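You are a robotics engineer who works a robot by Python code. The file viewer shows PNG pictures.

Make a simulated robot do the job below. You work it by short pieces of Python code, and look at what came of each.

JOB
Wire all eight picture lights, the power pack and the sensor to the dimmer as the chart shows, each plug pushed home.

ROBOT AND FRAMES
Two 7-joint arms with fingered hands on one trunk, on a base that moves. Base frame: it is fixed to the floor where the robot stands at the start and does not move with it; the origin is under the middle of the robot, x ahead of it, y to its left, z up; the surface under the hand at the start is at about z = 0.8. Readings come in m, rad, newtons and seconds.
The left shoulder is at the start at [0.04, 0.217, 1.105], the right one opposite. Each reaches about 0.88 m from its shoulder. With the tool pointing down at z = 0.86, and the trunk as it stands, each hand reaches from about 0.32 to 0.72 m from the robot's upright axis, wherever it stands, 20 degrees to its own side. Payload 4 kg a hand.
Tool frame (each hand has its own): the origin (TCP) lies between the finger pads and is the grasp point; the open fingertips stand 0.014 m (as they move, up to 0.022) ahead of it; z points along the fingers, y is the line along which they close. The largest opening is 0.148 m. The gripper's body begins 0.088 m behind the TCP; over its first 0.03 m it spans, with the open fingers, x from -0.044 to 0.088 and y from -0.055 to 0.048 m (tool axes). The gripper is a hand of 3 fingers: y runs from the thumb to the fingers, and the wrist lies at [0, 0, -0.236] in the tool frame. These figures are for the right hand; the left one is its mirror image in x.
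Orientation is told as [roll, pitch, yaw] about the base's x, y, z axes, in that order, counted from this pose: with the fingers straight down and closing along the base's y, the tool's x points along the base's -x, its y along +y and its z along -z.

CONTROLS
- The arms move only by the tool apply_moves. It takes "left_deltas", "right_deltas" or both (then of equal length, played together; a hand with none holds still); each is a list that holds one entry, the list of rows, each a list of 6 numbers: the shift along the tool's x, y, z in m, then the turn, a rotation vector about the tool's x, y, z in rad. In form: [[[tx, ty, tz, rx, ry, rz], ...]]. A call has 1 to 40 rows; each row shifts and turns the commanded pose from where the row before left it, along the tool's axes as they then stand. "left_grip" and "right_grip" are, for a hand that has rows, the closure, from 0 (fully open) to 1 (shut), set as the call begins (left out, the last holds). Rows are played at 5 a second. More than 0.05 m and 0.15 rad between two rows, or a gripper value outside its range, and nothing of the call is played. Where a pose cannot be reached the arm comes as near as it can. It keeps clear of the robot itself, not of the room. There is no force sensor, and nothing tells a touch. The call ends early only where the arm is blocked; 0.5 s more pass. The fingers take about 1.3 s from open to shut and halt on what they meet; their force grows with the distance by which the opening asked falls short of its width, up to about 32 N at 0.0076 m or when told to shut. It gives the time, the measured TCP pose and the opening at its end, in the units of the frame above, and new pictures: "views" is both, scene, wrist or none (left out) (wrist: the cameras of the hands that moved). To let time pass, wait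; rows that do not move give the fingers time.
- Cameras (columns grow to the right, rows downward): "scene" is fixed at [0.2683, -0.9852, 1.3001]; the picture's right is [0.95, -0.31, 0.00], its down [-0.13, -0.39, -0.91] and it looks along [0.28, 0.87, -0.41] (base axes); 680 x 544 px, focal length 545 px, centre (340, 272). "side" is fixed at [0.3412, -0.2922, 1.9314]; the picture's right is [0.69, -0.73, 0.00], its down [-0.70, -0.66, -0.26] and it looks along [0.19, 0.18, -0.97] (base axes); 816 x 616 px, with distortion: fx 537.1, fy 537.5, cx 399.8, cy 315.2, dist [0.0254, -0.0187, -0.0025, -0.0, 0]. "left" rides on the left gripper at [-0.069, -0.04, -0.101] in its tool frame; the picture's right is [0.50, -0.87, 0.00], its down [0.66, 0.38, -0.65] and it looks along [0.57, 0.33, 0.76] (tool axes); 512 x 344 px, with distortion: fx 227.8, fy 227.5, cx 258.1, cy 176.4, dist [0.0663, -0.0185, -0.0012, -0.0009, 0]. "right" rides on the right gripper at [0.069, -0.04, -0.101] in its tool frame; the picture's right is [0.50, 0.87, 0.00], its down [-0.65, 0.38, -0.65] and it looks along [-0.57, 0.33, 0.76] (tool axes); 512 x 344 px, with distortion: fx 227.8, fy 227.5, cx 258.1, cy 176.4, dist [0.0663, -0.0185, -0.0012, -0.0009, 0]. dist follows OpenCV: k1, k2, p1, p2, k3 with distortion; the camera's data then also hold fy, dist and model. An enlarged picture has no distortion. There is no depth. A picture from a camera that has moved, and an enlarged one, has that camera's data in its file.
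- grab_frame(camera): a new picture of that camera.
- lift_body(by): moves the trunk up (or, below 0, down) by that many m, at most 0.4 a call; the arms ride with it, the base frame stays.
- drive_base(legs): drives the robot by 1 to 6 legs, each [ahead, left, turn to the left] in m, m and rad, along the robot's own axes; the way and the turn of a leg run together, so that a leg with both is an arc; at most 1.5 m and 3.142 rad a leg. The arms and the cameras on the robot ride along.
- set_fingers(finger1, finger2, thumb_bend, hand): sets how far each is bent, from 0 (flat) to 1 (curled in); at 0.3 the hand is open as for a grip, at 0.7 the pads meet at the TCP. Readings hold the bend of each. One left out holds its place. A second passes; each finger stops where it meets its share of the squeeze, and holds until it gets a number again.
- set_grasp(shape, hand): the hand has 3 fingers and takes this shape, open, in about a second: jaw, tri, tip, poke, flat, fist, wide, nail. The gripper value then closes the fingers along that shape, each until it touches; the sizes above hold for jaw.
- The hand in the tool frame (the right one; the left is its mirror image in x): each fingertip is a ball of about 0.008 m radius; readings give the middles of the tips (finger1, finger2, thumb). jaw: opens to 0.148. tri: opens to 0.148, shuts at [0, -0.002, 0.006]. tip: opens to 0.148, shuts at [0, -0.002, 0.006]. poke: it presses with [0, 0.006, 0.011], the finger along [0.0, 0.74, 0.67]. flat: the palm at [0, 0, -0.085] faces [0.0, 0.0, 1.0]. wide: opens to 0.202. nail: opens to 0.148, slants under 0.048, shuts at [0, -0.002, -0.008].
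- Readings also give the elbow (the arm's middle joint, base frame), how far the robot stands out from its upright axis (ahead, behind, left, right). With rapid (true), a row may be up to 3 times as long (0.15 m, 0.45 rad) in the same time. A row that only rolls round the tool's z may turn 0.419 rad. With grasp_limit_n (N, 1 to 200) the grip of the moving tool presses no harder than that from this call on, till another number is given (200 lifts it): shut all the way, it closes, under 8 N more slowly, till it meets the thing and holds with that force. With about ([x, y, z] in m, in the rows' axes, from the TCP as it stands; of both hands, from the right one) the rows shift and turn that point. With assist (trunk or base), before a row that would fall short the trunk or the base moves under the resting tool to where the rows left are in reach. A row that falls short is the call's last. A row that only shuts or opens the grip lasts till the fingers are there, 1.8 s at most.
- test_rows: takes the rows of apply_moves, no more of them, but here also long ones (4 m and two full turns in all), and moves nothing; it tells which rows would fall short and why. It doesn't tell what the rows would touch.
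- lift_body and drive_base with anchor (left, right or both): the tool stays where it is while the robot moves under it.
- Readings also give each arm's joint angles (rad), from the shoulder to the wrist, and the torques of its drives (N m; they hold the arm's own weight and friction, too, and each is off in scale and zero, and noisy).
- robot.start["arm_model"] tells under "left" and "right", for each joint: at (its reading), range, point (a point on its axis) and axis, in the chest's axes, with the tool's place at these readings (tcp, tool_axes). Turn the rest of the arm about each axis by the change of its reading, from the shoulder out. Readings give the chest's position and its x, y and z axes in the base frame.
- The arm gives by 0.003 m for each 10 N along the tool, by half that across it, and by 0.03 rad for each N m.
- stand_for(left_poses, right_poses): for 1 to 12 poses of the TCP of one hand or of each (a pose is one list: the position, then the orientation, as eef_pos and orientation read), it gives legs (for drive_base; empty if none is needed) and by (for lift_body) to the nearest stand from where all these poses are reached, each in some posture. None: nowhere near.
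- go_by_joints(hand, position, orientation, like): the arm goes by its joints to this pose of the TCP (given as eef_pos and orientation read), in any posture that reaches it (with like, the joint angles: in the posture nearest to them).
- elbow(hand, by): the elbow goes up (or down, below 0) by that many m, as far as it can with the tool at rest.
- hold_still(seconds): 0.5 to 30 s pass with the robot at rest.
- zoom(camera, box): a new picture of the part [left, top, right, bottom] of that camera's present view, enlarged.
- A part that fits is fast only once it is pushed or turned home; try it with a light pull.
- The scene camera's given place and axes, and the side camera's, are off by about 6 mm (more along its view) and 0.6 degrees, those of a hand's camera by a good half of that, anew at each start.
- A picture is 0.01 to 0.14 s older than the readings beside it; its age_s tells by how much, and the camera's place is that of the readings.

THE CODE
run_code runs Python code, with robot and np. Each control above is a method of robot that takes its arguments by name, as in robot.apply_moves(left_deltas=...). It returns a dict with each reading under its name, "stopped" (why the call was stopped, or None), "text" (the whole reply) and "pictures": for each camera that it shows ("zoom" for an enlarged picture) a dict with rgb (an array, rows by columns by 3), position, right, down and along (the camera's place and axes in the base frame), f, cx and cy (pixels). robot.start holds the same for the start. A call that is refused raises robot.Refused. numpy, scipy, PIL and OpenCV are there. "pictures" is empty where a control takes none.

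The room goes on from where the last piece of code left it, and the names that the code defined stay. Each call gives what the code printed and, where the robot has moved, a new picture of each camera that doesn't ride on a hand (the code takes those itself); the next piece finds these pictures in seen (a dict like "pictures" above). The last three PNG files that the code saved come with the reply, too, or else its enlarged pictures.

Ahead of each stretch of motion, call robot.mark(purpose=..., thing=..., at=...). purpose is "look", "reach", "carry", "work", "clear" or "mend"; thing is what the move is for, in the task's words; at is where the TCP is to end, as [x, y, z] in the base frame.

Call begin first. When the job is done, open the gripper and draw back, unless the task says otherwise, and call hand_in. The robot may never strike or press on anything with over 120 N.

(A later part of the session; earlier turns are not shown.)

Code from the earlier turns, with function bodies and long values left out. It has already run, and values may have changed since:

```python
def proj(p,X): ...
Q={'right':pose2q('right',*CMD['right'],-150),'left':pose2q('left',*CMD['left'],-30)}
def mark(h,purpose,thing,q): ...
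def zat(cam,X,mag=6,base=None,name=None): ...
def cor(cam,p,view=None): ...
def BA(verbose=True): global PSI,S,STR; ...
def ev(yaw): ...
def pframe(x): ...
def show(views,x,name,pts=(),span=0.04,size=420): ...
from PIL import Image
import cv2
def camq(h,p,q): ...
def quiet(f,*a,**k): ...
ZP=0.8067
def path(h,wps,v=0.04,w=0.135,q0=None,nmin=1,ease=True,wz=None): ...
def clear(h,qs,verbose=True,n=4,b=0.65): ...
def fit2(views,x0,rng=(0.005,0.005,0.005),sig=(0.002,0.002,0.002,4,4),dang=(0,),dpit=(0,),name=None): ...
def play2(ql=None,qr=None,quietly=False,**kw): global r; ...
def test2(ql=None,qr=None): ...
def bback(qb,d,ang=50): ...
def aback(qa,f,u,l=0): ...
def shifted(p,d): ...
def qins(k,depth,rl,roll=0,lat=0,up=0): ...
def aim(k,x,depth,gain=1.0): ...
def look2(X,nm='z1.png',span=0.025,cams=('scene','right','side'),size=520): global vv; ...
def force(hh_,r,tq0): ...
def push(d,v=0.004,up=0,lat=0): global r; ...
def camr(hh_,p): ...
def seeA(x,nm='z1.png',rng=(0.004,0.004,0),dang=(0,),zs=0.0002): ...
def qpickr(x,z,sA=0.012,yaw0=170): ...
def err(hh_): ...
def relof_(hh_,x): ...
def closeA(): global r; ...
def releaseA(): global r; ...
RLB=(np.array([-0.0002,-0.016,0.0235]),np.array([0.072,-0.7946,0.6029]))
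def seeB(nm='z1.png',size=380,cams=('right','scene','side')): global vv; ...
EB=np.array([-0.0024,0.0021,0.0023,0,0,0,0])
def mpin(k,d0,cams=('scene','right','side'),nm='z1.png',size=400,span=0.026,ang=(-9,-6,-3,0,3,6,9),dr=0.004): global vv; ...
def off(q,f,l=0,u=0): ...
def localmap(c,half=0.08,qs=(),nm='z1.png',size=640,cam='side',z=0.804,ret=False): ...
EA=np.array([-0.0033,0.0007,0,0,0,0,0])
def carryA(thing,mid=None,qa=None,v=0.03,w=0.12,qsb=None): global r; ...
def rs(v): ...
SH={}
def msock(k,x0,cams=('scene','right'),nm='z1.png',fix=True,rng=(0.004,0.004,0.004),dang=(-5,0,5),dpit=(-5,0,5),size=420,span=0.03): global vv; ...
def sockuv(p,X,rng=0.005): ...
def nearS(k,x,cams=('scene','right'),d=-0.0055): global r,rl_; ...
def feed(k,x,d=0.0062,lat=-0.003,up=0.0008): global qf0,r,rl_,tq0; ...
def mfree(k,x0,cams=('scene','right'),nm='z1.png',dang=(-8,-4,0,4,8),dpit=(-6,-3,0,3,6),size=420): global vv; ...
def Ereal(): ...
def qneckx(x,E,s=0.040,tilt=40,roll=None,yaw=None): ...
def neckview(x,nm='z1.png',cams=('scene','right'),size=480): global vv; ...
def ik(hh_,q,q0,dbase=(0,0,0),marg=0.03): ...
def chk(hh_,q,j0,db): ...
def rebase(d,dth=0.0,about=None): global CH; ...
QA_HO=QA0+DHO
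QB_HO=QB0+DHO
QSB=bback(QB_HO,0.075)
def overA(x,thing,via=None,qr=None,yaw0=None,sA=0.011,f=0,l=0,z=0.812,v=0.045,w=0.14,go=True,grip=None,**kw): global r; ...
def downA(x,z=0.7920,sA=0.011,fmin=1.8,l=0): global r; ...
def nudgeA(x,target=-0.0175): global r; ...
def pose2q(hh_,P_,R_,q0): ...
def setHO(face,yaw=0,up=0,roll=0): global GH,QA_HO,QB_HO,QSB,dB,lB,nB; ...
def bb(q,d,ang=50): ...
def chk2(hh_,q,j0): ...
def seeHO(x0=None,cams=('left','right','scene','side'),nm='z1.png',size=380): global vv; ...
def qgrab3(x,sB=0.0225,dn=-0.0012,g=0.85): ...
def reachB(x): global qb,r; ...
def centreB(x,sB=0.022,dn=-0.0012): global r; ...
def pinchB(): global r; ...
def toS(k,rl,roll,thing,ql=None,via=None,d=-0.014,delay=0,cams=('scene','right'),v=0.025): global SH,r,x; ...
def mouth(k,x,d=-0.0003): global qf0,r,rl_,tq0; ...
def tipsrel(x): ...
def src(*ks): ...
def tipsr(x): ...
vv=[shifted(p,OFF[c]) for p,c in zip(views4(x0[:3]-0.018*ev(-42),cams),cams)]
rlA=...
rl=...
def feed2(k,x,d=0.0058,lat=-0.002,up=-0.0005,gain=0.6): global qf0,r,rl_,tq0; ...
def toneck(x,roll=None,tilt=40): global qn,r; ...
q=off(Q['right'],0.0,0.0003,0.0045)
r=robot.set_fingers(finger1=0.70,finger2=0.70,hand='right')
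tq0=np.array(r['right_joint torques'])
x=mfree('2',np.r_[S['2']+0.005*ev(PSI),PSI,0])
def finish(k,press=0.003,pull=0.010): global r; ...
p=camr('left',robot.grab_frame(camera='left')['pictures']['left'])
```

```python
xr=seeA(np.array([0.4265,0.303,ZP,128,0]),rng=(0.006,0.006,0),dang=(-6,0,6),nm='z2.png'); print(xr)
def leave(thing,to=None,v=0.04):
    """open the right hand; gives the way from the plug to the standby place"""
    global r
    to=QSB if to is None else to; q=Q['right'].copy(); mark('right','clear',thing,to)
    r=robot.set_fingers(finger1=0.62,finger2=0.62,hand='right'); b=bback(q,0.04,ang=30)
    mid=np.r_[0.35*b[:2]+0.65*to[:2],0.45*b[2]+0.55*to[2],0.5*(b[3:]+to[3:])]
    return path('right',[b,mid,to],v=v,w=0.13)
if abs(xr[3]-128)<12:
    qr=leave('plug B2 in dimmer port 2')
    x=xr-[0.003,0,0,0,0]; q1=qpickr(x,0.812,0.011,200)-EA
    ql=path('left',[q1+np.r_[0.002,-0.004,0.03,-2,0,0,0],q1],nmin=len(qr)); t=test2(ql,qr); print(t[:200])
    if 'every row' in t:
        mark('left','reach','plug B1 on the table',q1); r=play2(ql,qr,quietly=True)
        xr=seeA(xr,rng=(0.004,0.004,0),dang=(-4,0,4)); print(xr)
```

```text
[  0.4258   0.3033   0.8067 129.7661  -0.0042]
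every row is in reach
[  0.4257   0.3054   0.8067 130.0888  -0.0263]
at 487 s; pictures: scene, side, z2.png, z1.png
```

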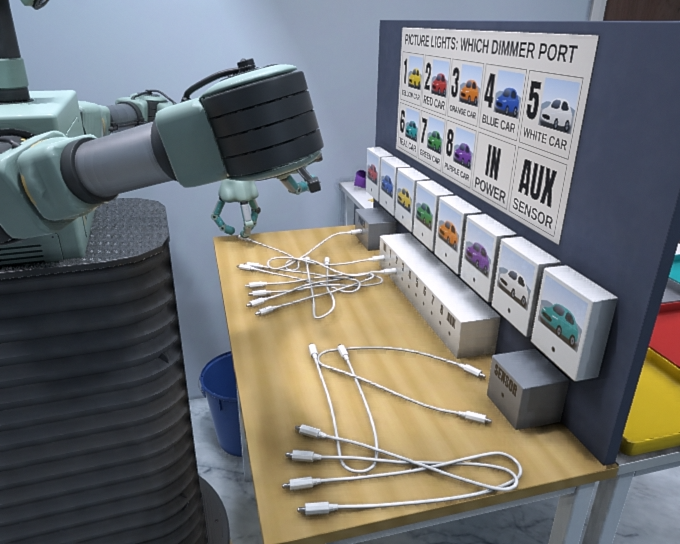

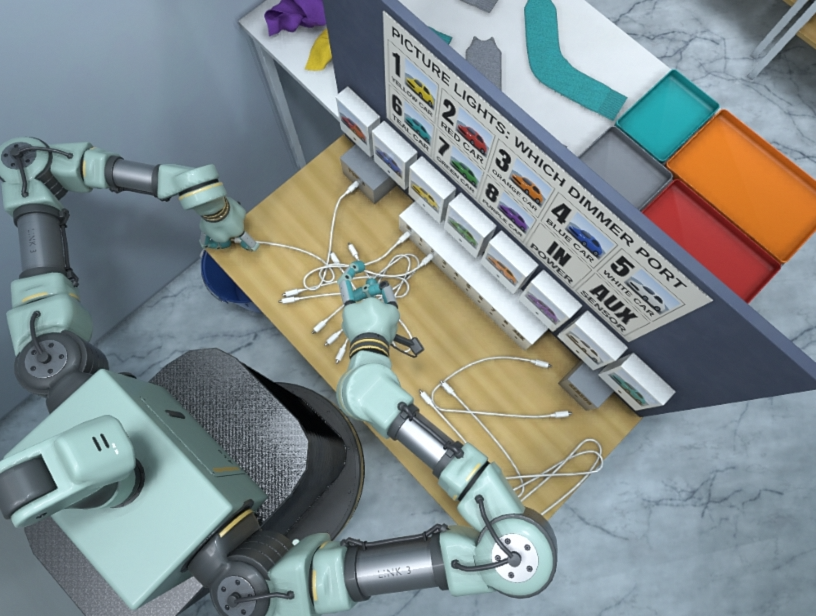

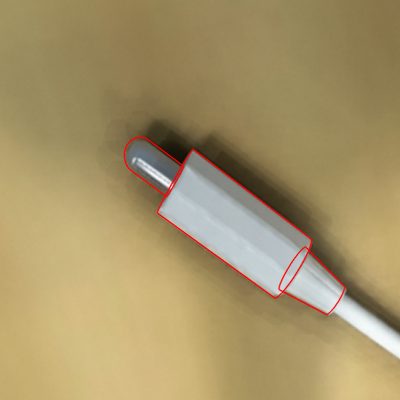

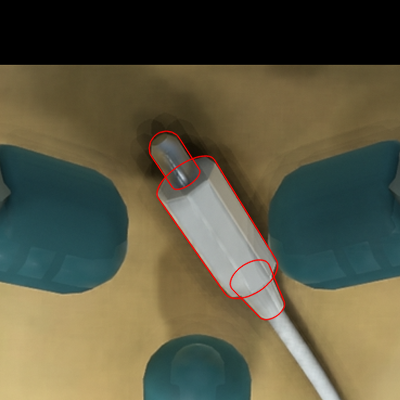

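```python
def pickA(xr,target=-0.018):
    global rlA
    xr=downA(xr); xr=nudgeA(xr,target); a=relof_('left',xr); Image.open('z1.png').copy().save('z2.png')
    if -0.0195<a[0][0]<-0.0155: rlA=closeA(); return True
    return False
pickA(xr)
jl=r['left_joint angles']; jr=r['right_joint angles']
for face,yw in (((0.60,0.0,1.025),0),((0.60,0.06,1.02),10),((0.60,0.08,1.02),20),((0.60,0.11,1.02),25),((0.58,0.1,1.0),25),((0.59,0.12,0.99),30)):
    setHO(face,yw); print(face,yw,chk2('left',QA_HO,[ -1.8,0,2,1.6,2,1,-1] if 0 else jl),chk2('right',QB_HO,jr),chk2('right',QSB,jr),round(clear('right',[QB_HO],verbose=False),3))
for ro in (25,32,40,48): print(ro,[chk2('right',qins('red',d,RLB,ro),jr) for d in (-0.03,0.01)])
```

```text
z 0.792 F [ 0.3  0.6 -2.7] tcp z 0.8006
ball in tool [-18.6  -3.6  -6.1] [-1.     0.005  0.   ]
489.2 [[-0.0117, 0.0077, -0.0088], [0.0124, 0.0084, -0.0103], [0.0003, -0.0162, -0.0096]]
held: score 29 ball [-16.1  -2.4  -5.7] yaw 7.9 pitch -2.0 [[-0.0117, 0.007, -0.0099], [0.0122, 0.0073, -0.008], [-0.0005, -0.0147, -0.008]]
(0.6, 0.0, 1.025) 0 ok(j2 0.99) ok(j5 0.09) ok(j5 0.12) 0.147
(0.6, 0.06, 1.02) 10 ok(j4 0.89) ok(j5 0.23) ok(j5 0.25) 0.134
(0.6, 0.08, 1.02) 20 ok(j4 0.77) ok(j5 0.44) ok(j4 0.44) 0.108
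(0.6, 0.11, 1.02) 25 ok(j4 0.73) ok(j3 0.72) ok(j4 0.55) 0.096
(0.58, 0.1, 1.0) 25 ok(j4 0.63) ok(j5 0.55) ok(j4 0.45) 0.115
(0.59, 0.12, 0.99) 30 ok(j4 0.62) ok(j3 0.75) ok(j4 0.59) 0.092
25 ['ok(j2 0.07)', 'NO(j2 0.03)']
32 ['ok(j2 0.14)', 'ok(j2 0.06)']
40 ['ok(j2 0.21)', 'ok(j2 0.14)']
48 ['ok(j2 0.26)', 'ok(j2 0.20)']
at 490 s; pictures: scene, side, z2.png, z1.png
```

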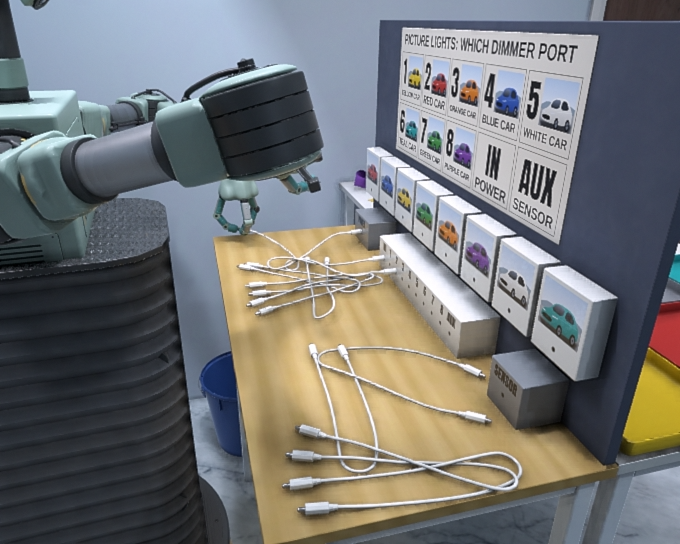

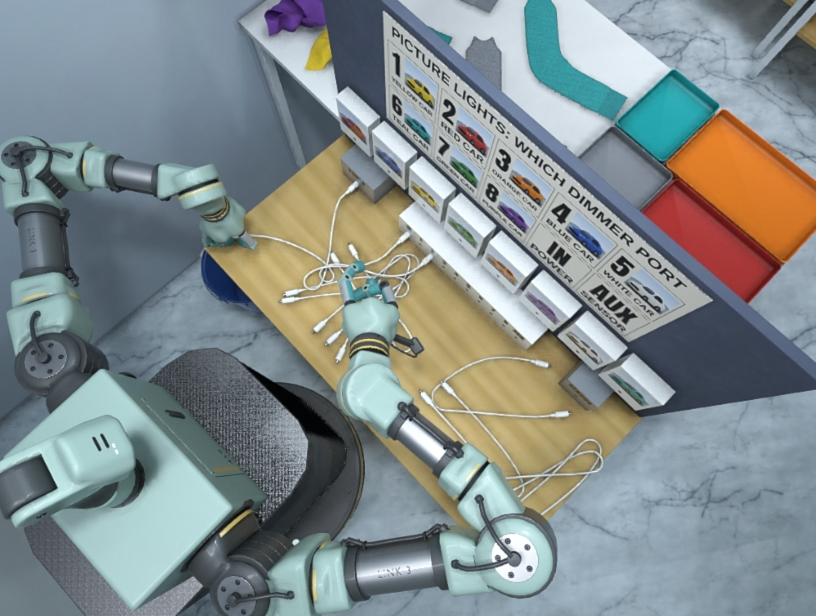

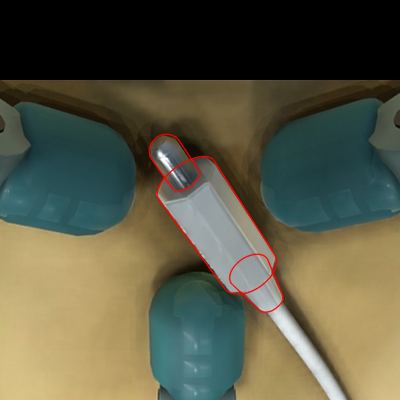

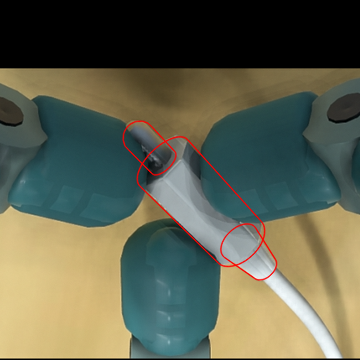

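```python
setHO((0.585,0.12,0.99),30); clear('left',[QA_HO,aback(QA_HO,0.035,0.05,0),aback(QA_HO,0.032,0.015,0)],n=3)
ok=carryA('plug B1 to the handover',mid=np.r_[0.52,0.21,0.94,165,-20,0,0])
if ok: xB=seeHO()
```

```text
clear [('cam', 'wall', 109), ('cam', 'lights', 111), ('f21', 'lights', 113)]
19 clear 0.03 every row is in reach
495.7 [[-0.0117, 0.007, -0.0099], [0.0114, 0.0066, -0.0093], [0.0001, -0.0153, -0.009]]
plug [ 0.5918  0.1232  0.9871 36.7128  5.5323] score 50 in left [-15.1  -1.9  -3.2] [-0.99  0.16 -0.01]
at 496 s; pictures: scene, side, z1.png
```

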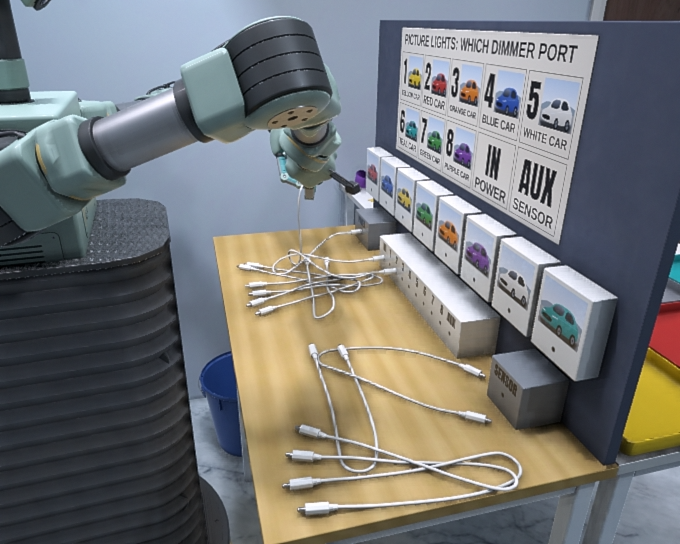

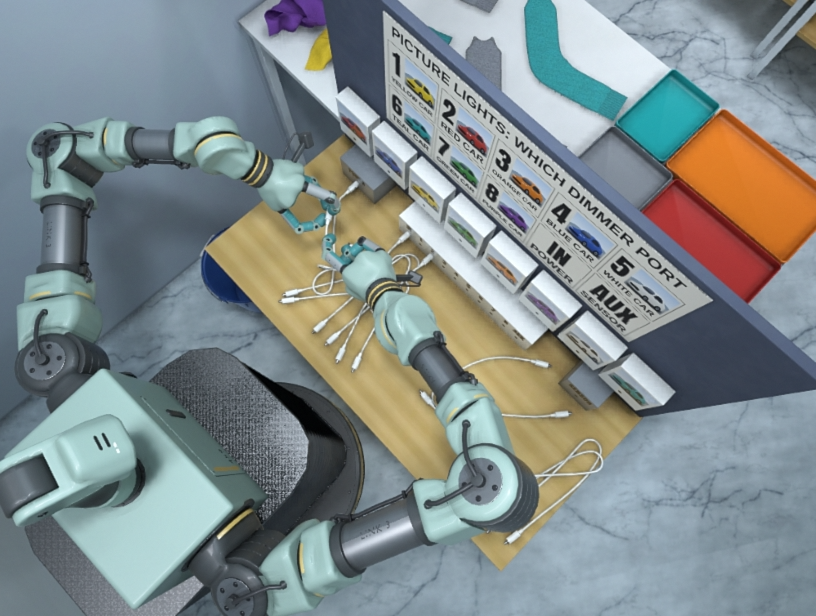

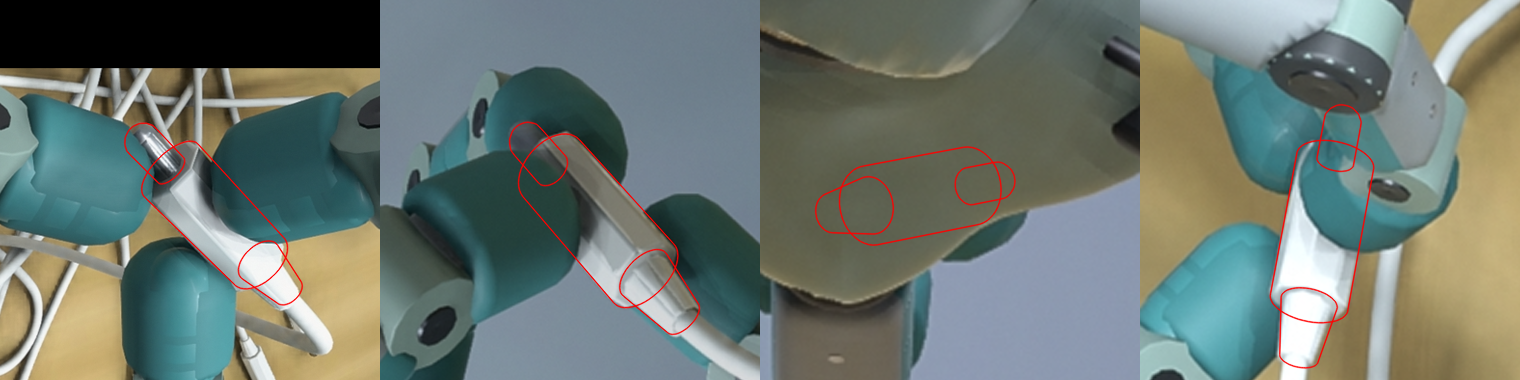

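```python
xB=seeHO(xB,cams=('left','right','side'))
xB=reachB(xB); print(err('right')*1000)
```

```text
plug [ 0.5919  0.1233  0.9871 36.7356  5.4694] score 87 in left [-15.2  -1.8  -3.2] [-0.99  0.16 -0.01]
[(('frT', 'fT-1'), np.float64(0.8)), (('thT', 'fT-1'), np.float64(2.5)), (('fr0', 'fT-1'), np.float64(3.0)), (('th0', 'fT-1'), np.float64(5.0))]
[  0.568   0.107   0.989 389.297  39.431  53.998 180.   ] every row is in reach
plug [ 0.5912  0.1224  0.9862 35.8244  5.7118] score 90 in left [-14.2  -1.4  -2. ] [-0.99  0.15  0.  ]
pinch point: sB, n, lateral mm [21.4 -0.  -0.8]
[ 0.9041 -1.9518  2.0506  0.      0.      0.      0.    ]
at 497 s; pictures: scene, side, z1.png
```

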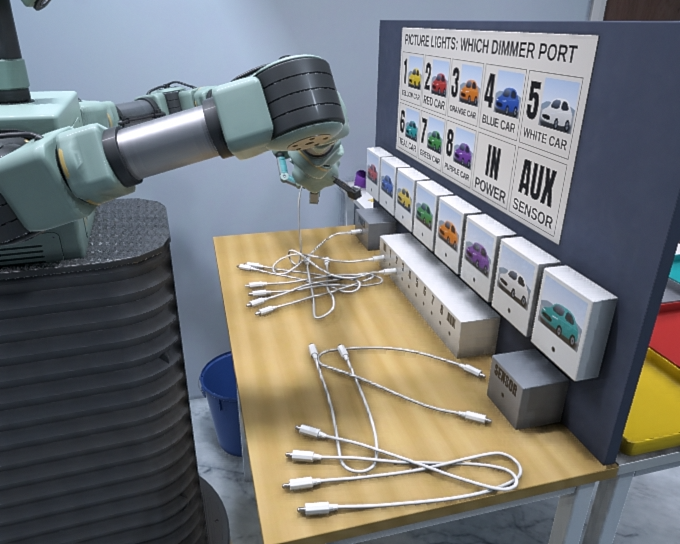

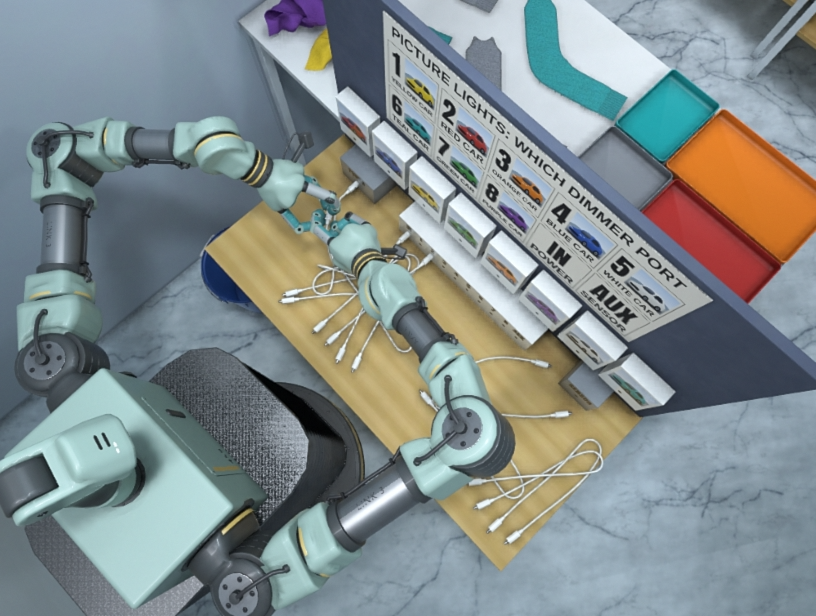

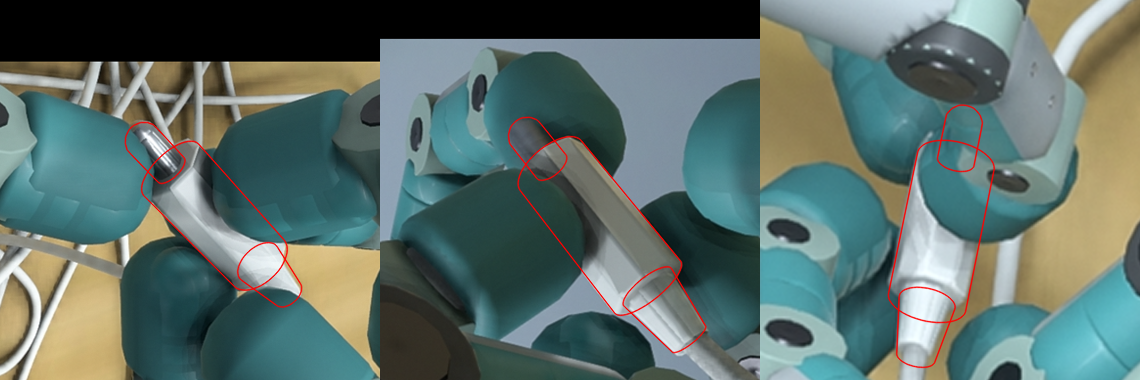

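```python
def takeB(cams=('right','scene','side')):
    global rl
    if not pinchB(): return False
    releaseA(); rl=seeB(cams=cams)
    G_=np.array(r['right_fingertips'][:2]).mean(0); d=G_-rl[0]; a=rl[1]; nn=np.array([0,-a[2],a[1]]); nn/=np.linalg.norm(nn); print('s %.1f n %.1f'%((-d@a-0.0068)*1000,d@nn*1000)); return True
takeB(cams=('right','left','side'))
```

```text
[0.68, 0.64, 1.0] [[0.0088, 0.0048, 0.0072], [-0.0128, 0.0071, 0.0097]] sep 0.0216
501.8 [[0.0076, 0.0022, 0.0059], [-0.0144, 0.0075, 0.0107]]
score 78 53 in pinch [ -1.3 -15.5  26.5] [ 0.073 -0.725  0.685] tilt 43.4
s 20.6 n -0.8
at 502 s; pictures: scene, side, z1.png
```

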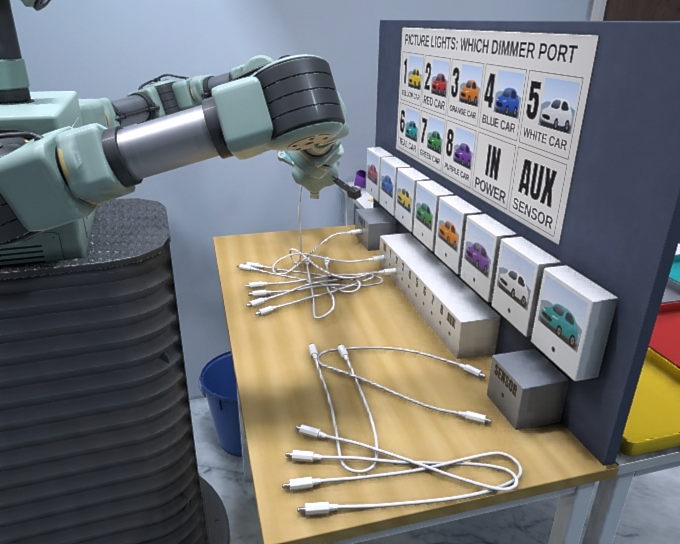

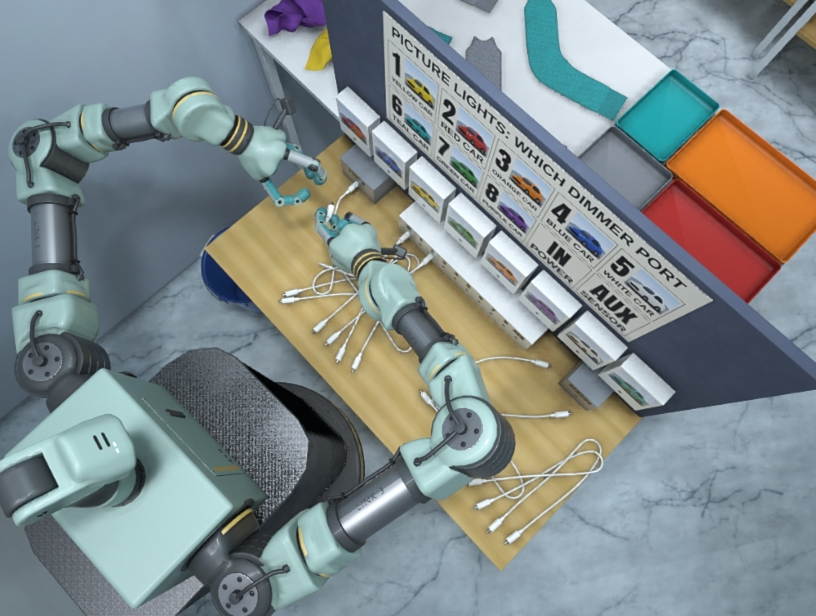

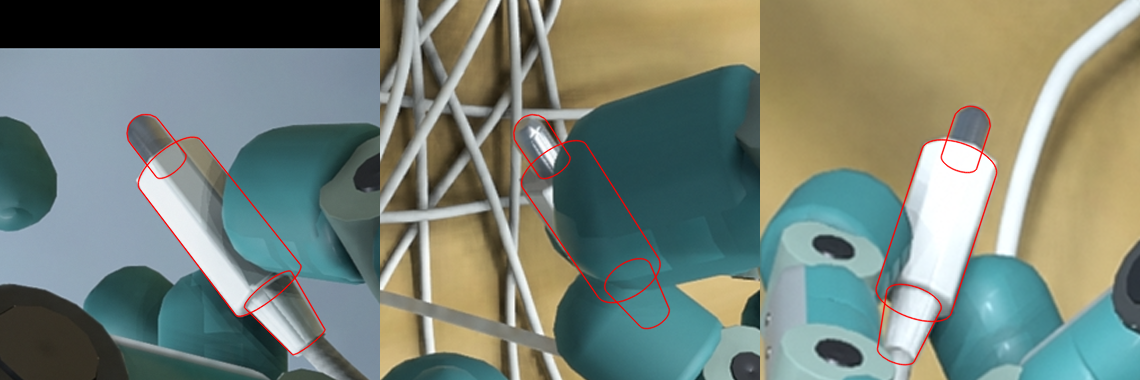

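```python
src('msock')
qlw=np.r_[0.56,0.36,0.96,240,0,0,0]
ql=path('left',[np.r_[0.55,0.29,1.02,165,-25,0,0],qlw],v=0.04,w=0.14)
cm=camq('left',robot.grab_frame(camera='left')['pictures']['left'],qlw); print('socket px',proj(cm,S['red']),len(ql))
print(qins('red',0.003,rl,38).round(3)); clear('right',[qins('red',0.007,rl,38)])
qs=path('right',[qins('red',-0.034,rl,38,up=0.012),qins('red',0.012,rl,38)],v=0.025,w=0.1); print(test2(ql,np.vstack([[Q['right']]*4,qs]))[:300])
```

```text
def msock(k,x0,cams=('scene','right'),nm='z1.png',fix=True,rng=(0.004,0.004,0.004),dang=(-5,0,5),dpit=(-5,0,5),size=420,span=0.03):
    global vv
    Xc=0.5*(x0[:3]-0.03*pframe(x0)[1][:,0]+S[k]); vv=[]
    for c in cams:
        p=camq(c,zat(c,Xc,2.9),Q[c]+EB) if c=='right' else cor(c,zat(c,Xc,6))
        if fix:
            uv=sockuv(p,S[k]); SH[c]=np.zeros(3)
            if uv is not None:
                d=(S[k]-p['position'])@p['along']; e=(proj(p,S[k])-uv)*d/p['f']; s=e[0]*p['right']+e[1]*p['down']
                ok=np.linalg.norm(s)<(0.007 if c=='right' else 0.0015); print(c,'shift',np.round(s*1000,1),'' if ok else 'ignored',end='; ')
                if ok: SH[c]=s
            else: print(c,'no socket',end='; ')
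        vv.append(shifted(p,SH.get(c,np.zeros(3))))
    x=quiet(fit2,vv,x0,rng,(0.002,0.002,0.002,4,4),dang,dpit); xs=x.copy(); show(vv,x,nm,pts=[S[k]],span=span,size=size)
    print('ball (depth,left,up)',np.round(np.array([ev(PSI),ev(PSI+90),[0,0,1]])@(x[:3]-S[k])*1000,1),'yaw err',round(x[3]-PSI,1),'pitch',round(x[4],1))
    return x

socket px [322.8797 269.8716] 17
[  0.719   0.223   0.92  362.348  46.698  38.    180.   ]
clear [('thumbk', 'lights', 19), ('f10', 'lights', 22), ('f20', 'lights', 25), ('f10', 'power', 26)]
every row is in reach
at 502 s; pictures: scene, side
```

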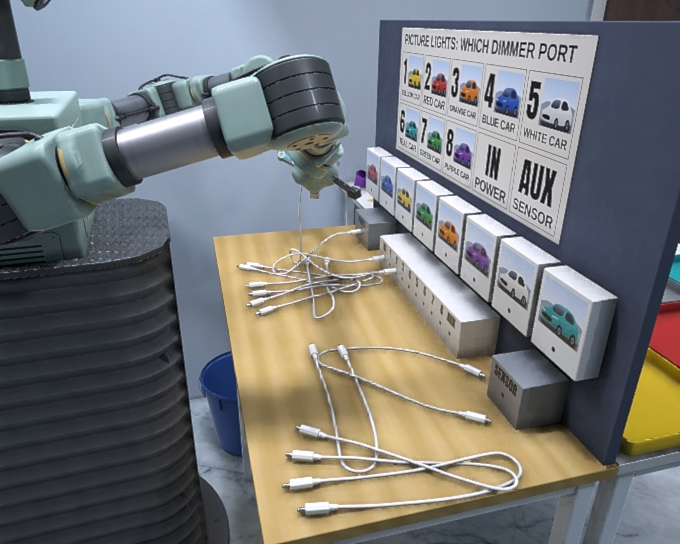

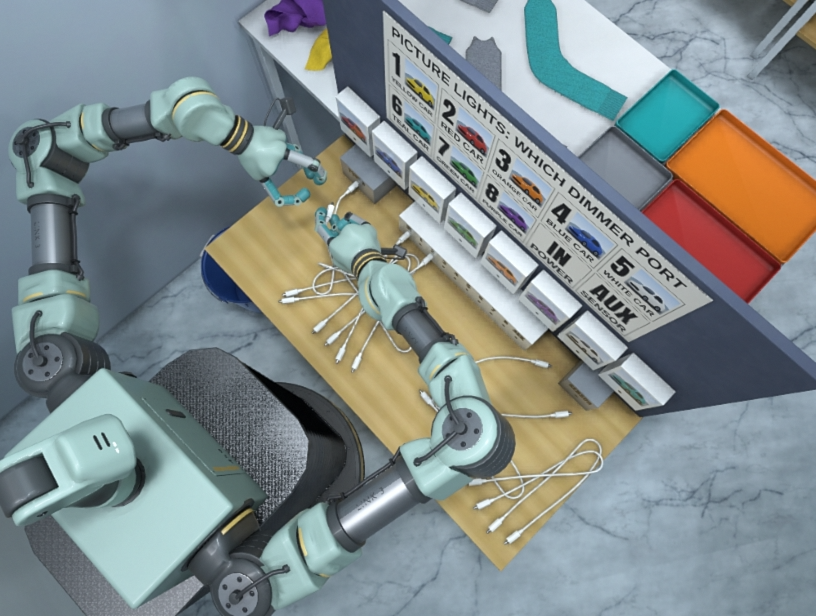

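```python
def getv(c,Xc):
    if c=='right': return camq(c,zat(c,Xc,2.9),Q[c]+EB)
    if c=='left': return camq(c,zat(c,Xc,6),Q[c]+EA)
    return cor(c,zat(c,Xc,6))
def msock(k,x0,cams=('scene','right'),nm='z1.png',fix=True,rng=(0.004,0.004,0.004),dang=(-5,0,5),dpit=(-5,0,5),size=420,span=0.03):
    global vv
    Xc=0.5*(x0[:3]-0.03*pframe(x0)[1][:,0]+S[k]); vv=[]
    for c in cams:
        p=getv(c,Xc)
        if fix:
            hand=c in ('left','right'); uv=sockuv(p,S[k],0.008 if hand else 0.004); SH[c]=np.zeros(3)
            if uv is not None:
                d=(S[k]-p['position'])@p['along']; e=(proj(p,S[k])-uv)*d/p['f']; s=e[0]*p['right']+e[1]*p['down']
                ok=np.linalg.norm(s)<(0.009 if hand else 0.002); print(c,'shift',np.round(s*1000,1),'' if ok else 'ignored',end='; ')
                if ok: SH[c]=s
            else: print(c,'no socket',end='; ')
        vv.append(shifted(p,SH.get(c,np.zeros(3))))
    x=quiet(fit2,vv,x0,rng,(0.002,0.002,0.002,4,4),dang,dpit); show(vv,x,nm,pts=[S[k]],span=span,size=size)
    print('ball (depth,left,up)',np.round(np.array([ev(PSI),ev(PSI+90),[0,0,1]])@(x[:3]-S[k])*1000,1),'yaw err',round(x[3]-PSI,1),'pitch',round(x[4],1))
    return x
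def mfree(k,x0,cams=('scene','right'),nm='z1.png',dang=(-8,-4,0,4,8),dpit=(-6,-3,0,3,6),size=420):
    global vv
    Xc=x0[:3]-0.02*pframe(x0)[1][:,0]; vv=[shifted(getv(c,Xc),SH.get(c,np.zeros(3))) for c in cams]
    x=quiet(fit2,vv,x0,(0.003,0.003,0.003),(0.0015,0.0015,0.0015,5,5),dang,dpit); show(vv,x,nm,span=0.034,size=size)
    print('ball (depth,left,up)',np.round(np.array([ev(PSI),ev(PSI+90),[0,0,1]])@(x[:3]-S[k])*1000,1),'yaw err',round(x[3]-PSI,1),'pitch',round(x[4],1)); return x
CAMS=('scene','right','left','side')
x=toS('red',rl,38,'plug B1 to the red light',ql=ql,delay=4,cams=CAMS)
```

```text
clear [('f10', 'power', 29), ('f11', 'power', 36)]
14 hands 0.03 every row is in reach
506.2 [[0.0064, 0.0022, 0.0047], [-0.0144, 0.0075, 0.0107]]
scene shift [ 0.3 -0.2 -0.2] ; right shift [ 1.5 -0.4  0.1] ; left shift [ 2.  -2.   2.4] ; side shift [-0.1 -0.1 -0. ] ; ball (depth,left,up) [-13.3  -2.6   0.8] yaw err 1.0 pitch -0.7
at 506 s; pictures: scene, side, z1.png
```

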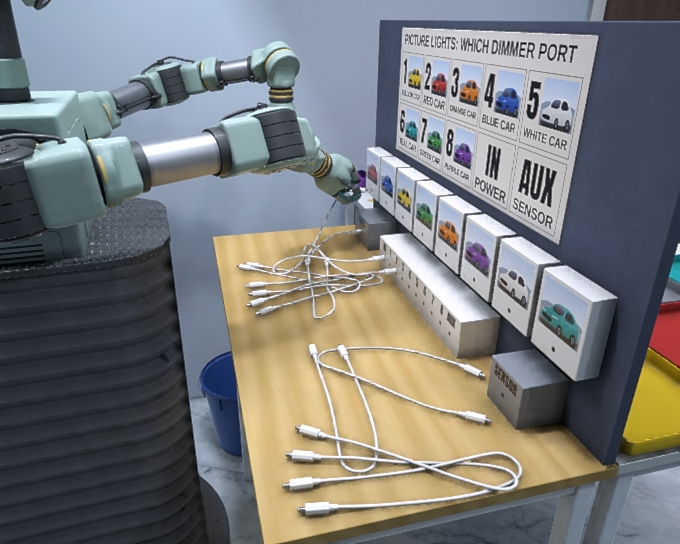

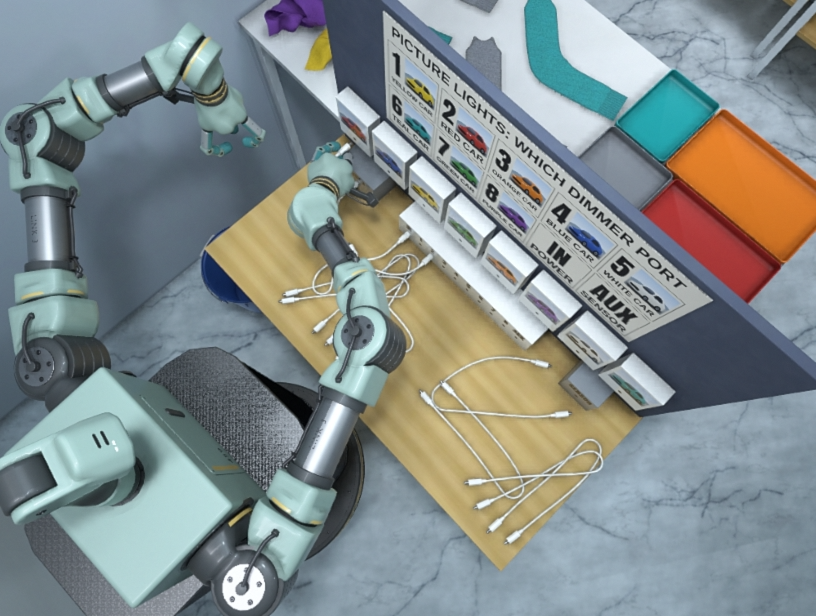

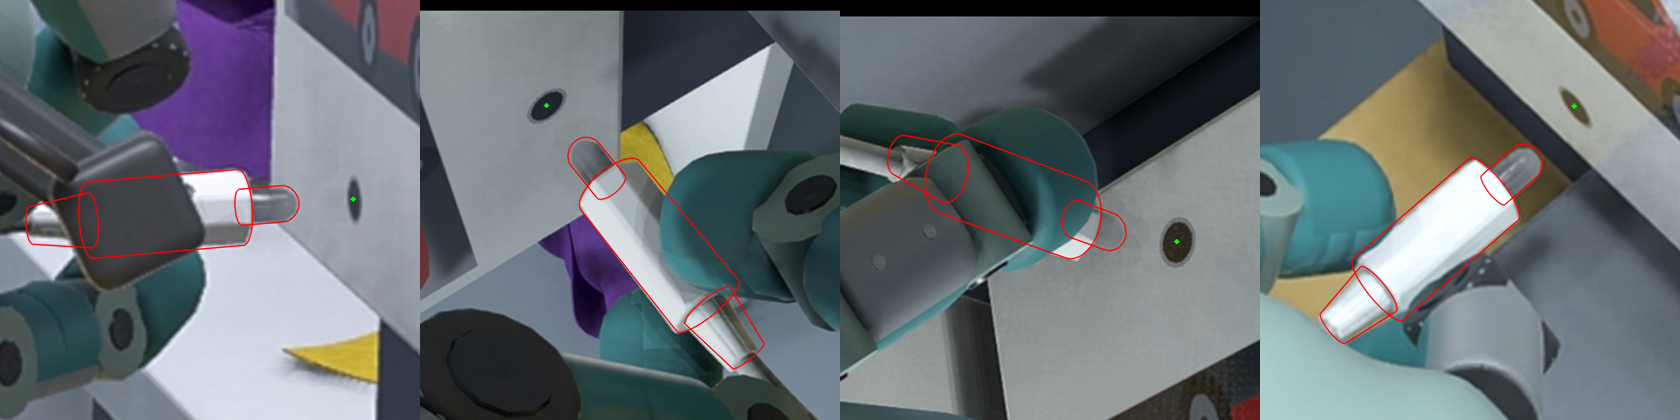

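```python
CAMS=('scene','right','side')
mark('right','work','plug B1 into the red light',aim('red',x,0.002)[0])
x=nearS('red',x,cams=CAMS); tipsrel(x)
def dlu(k,x): return np.array([ev(PSI),ev(PSI+90),[0,0,1]])@(x[:3]-S[k])*1000
e=dlu('red',x)
if abs(e[1])<1.5 and abs(e[2])<1.5 and abs(x[3]-PSI)<5 and abs(x[4])<5:
    Image.open('z1.png').copy().save('z2.png')
    feed2('red',x,d=0.0065,lat=-0.0005,up=0); x=mfree('red',np.r_[S['red']+0.0005*ev(PSI),PSI,0],cams=CAMS); tipsrel(x)
```

```text
clear [('thumbk', 'lights', 24), ('f10', 'lights', 27)]
ball (depth,left,up) [-4.9 -0.3  1. ] yaw err -1.7 pitch 1.6
tips in plug frame (s from face, left, up) [[21.5, -10.5, -3.3], [23.2, 10.8, 3.2], [71.7, -17.4, 8.4]]
[[0.0057, 0.0036, 0.0045], [-0.0156, 0.0084, 0.0109]] F [ 4.9 -0.3  0.6]
ball (depth,left,up) [-0.2  1.9 -1. ] yaw err 6.0 pitch 5.8
tips in plug frame (s from face, left, up) [[16.6, -8.0, -5.6], [15.7, 13.6, 1.4], [66.5, -9.9, 1.8]]
at 509 s; pictures: scene, side, z2.png, z1.png
```

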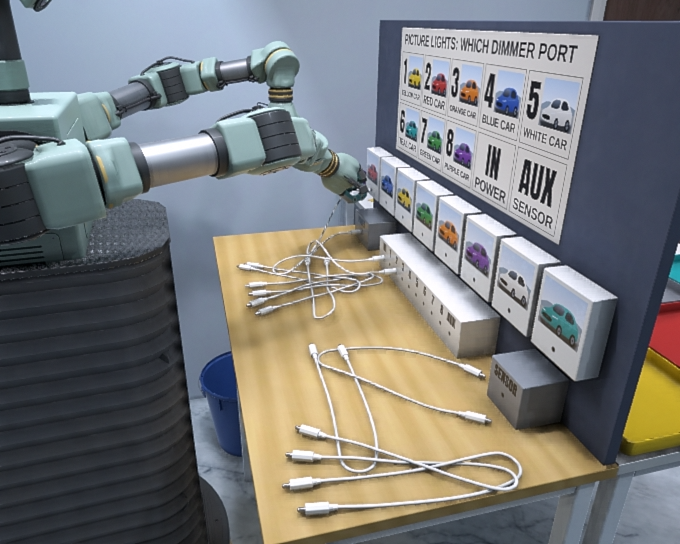

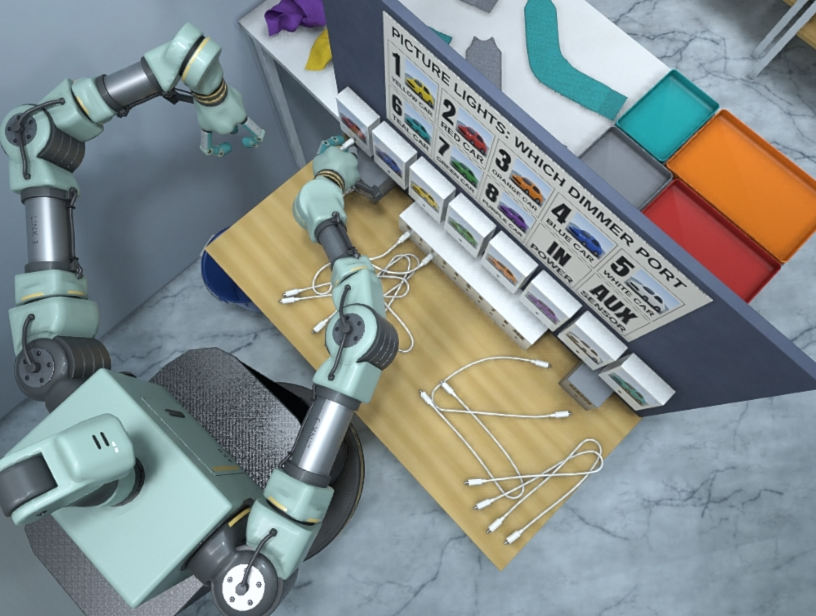

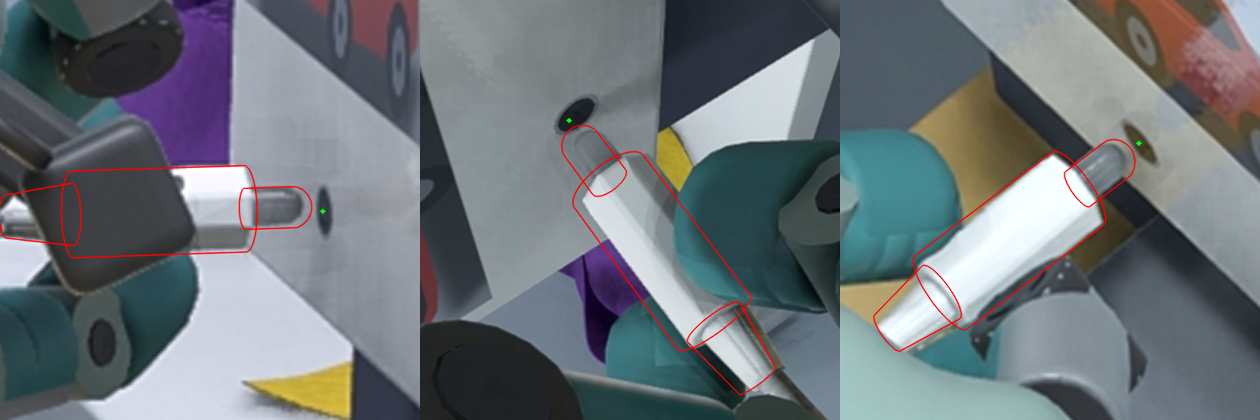

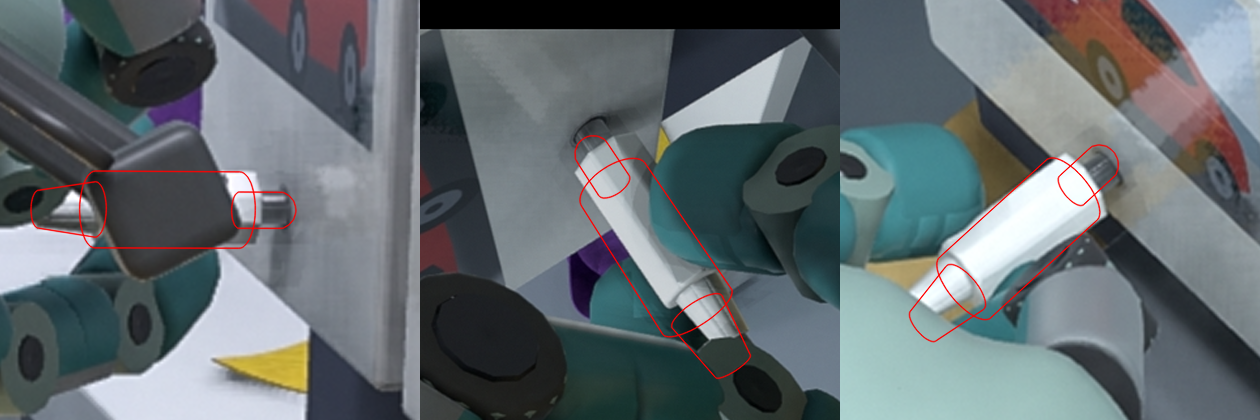

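```python
dd=mpin('red',0.001,cams=CAMS,size=480,span=0.022); print(err('right')[:3]*1000)
```

```text
depth 3.0 mm (home 6.8) yaw err -4.3 pitch 2.4
[ 0.1179 -1.1603  4.6395]
at 509 s; pictures: z1.png
```

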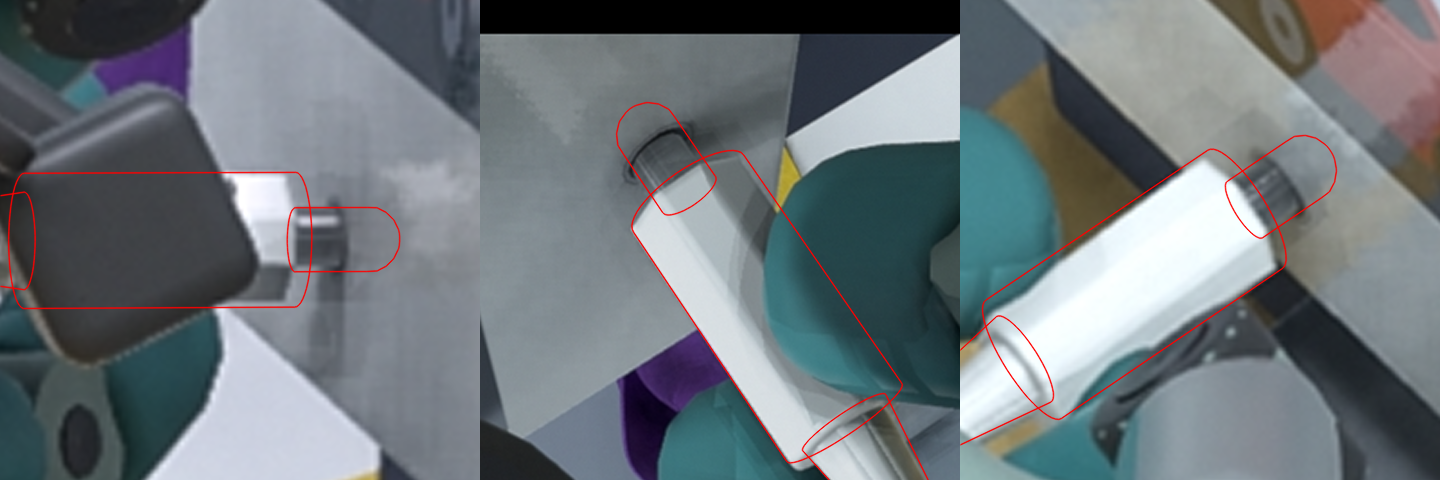

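```python
push(0.003,v=0.003,lat=-0.0018,up=-0.0008)
dd=mpin('red',0.003,cams=CAMS,size=480,span=0.022)
```

```text
right t 509.9 rows 3 err [-2.6 -0.6  5.2] [-4.  3.  2.] q [ 1.66 -0.27 -1.95  0.97 -2.43  0.73  1.88] [0.71, 0.62, 1.0]
[[0.0057, 0.0036, 0.0045], [-0.0166, 0.0087, 0.0113]] F [ 5.6 -1.4  0.6]
depth 4.1 mm (home 6.8) yaw err 0.2 pitch 1.5
at 510 s; pictures: scene, side, z1.png
```

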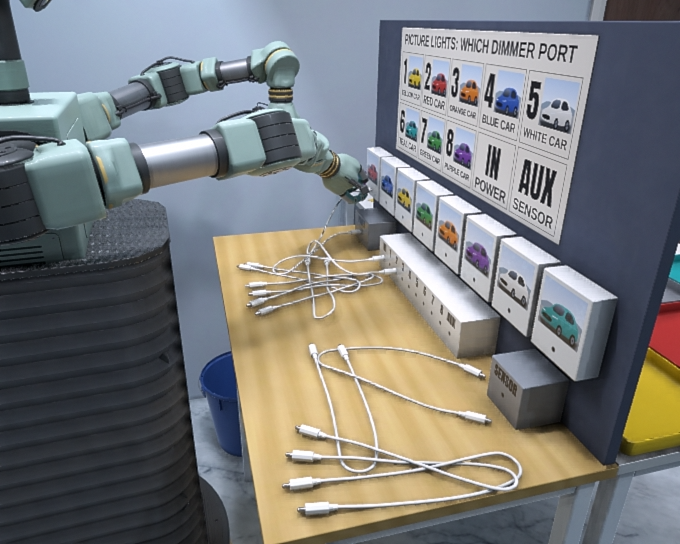

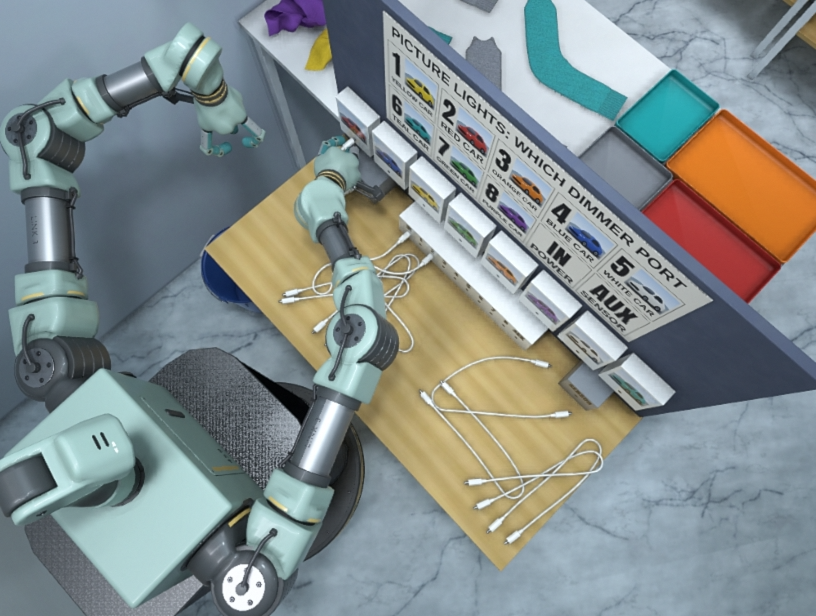

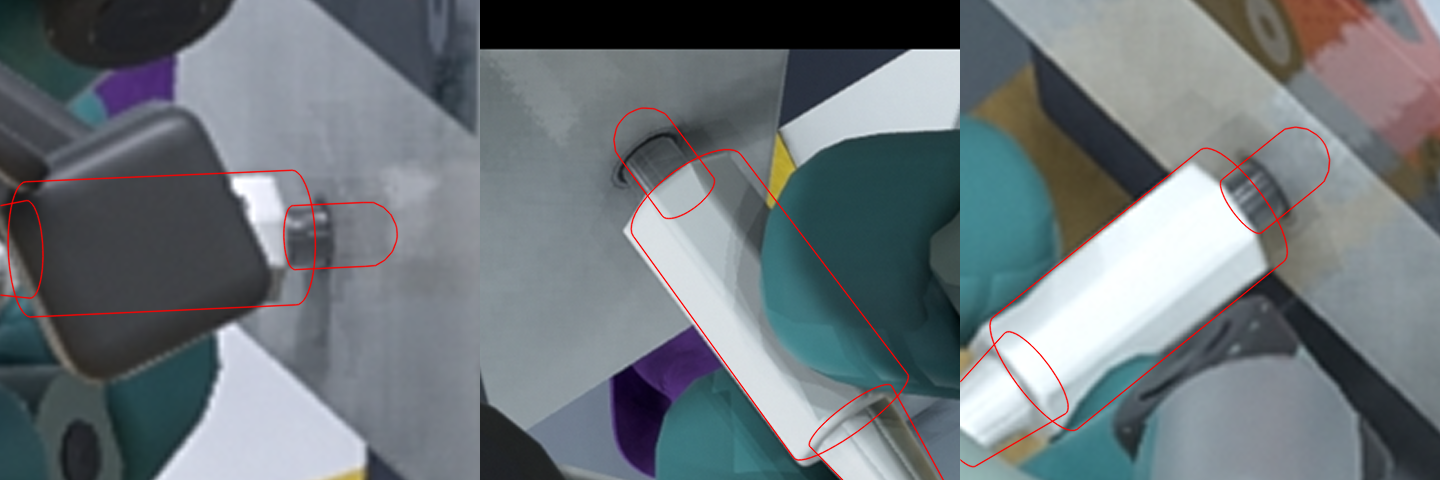

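```python
r=robot.set_fingers(finger1=0.635,finger2=0.60,hand='right'); print(r['right_fingertips'][:2])
x=mfree('red',np.r_[S['red']+0.002*ev(PSI),PSI,0],cams=CAMS,dpit=(-12,-8,-4,0,4)); tipsrel(x)
```

```text
[[0.0165, 0.01, 0.0055], [-0.0257, 0.0141, 0.0077]]
ball (depth,left,up) [ 0.   2.3 -3.1] yaw err 5.0 pitch 2.8
tips in plug frame (s from face, left, up) [[16.1, -16.3, -14.6], [18.7, 19.7, 7.7], [62.0, -14.3, 7.0]]
at 511 s; pictures: scene, side, z1.png
```

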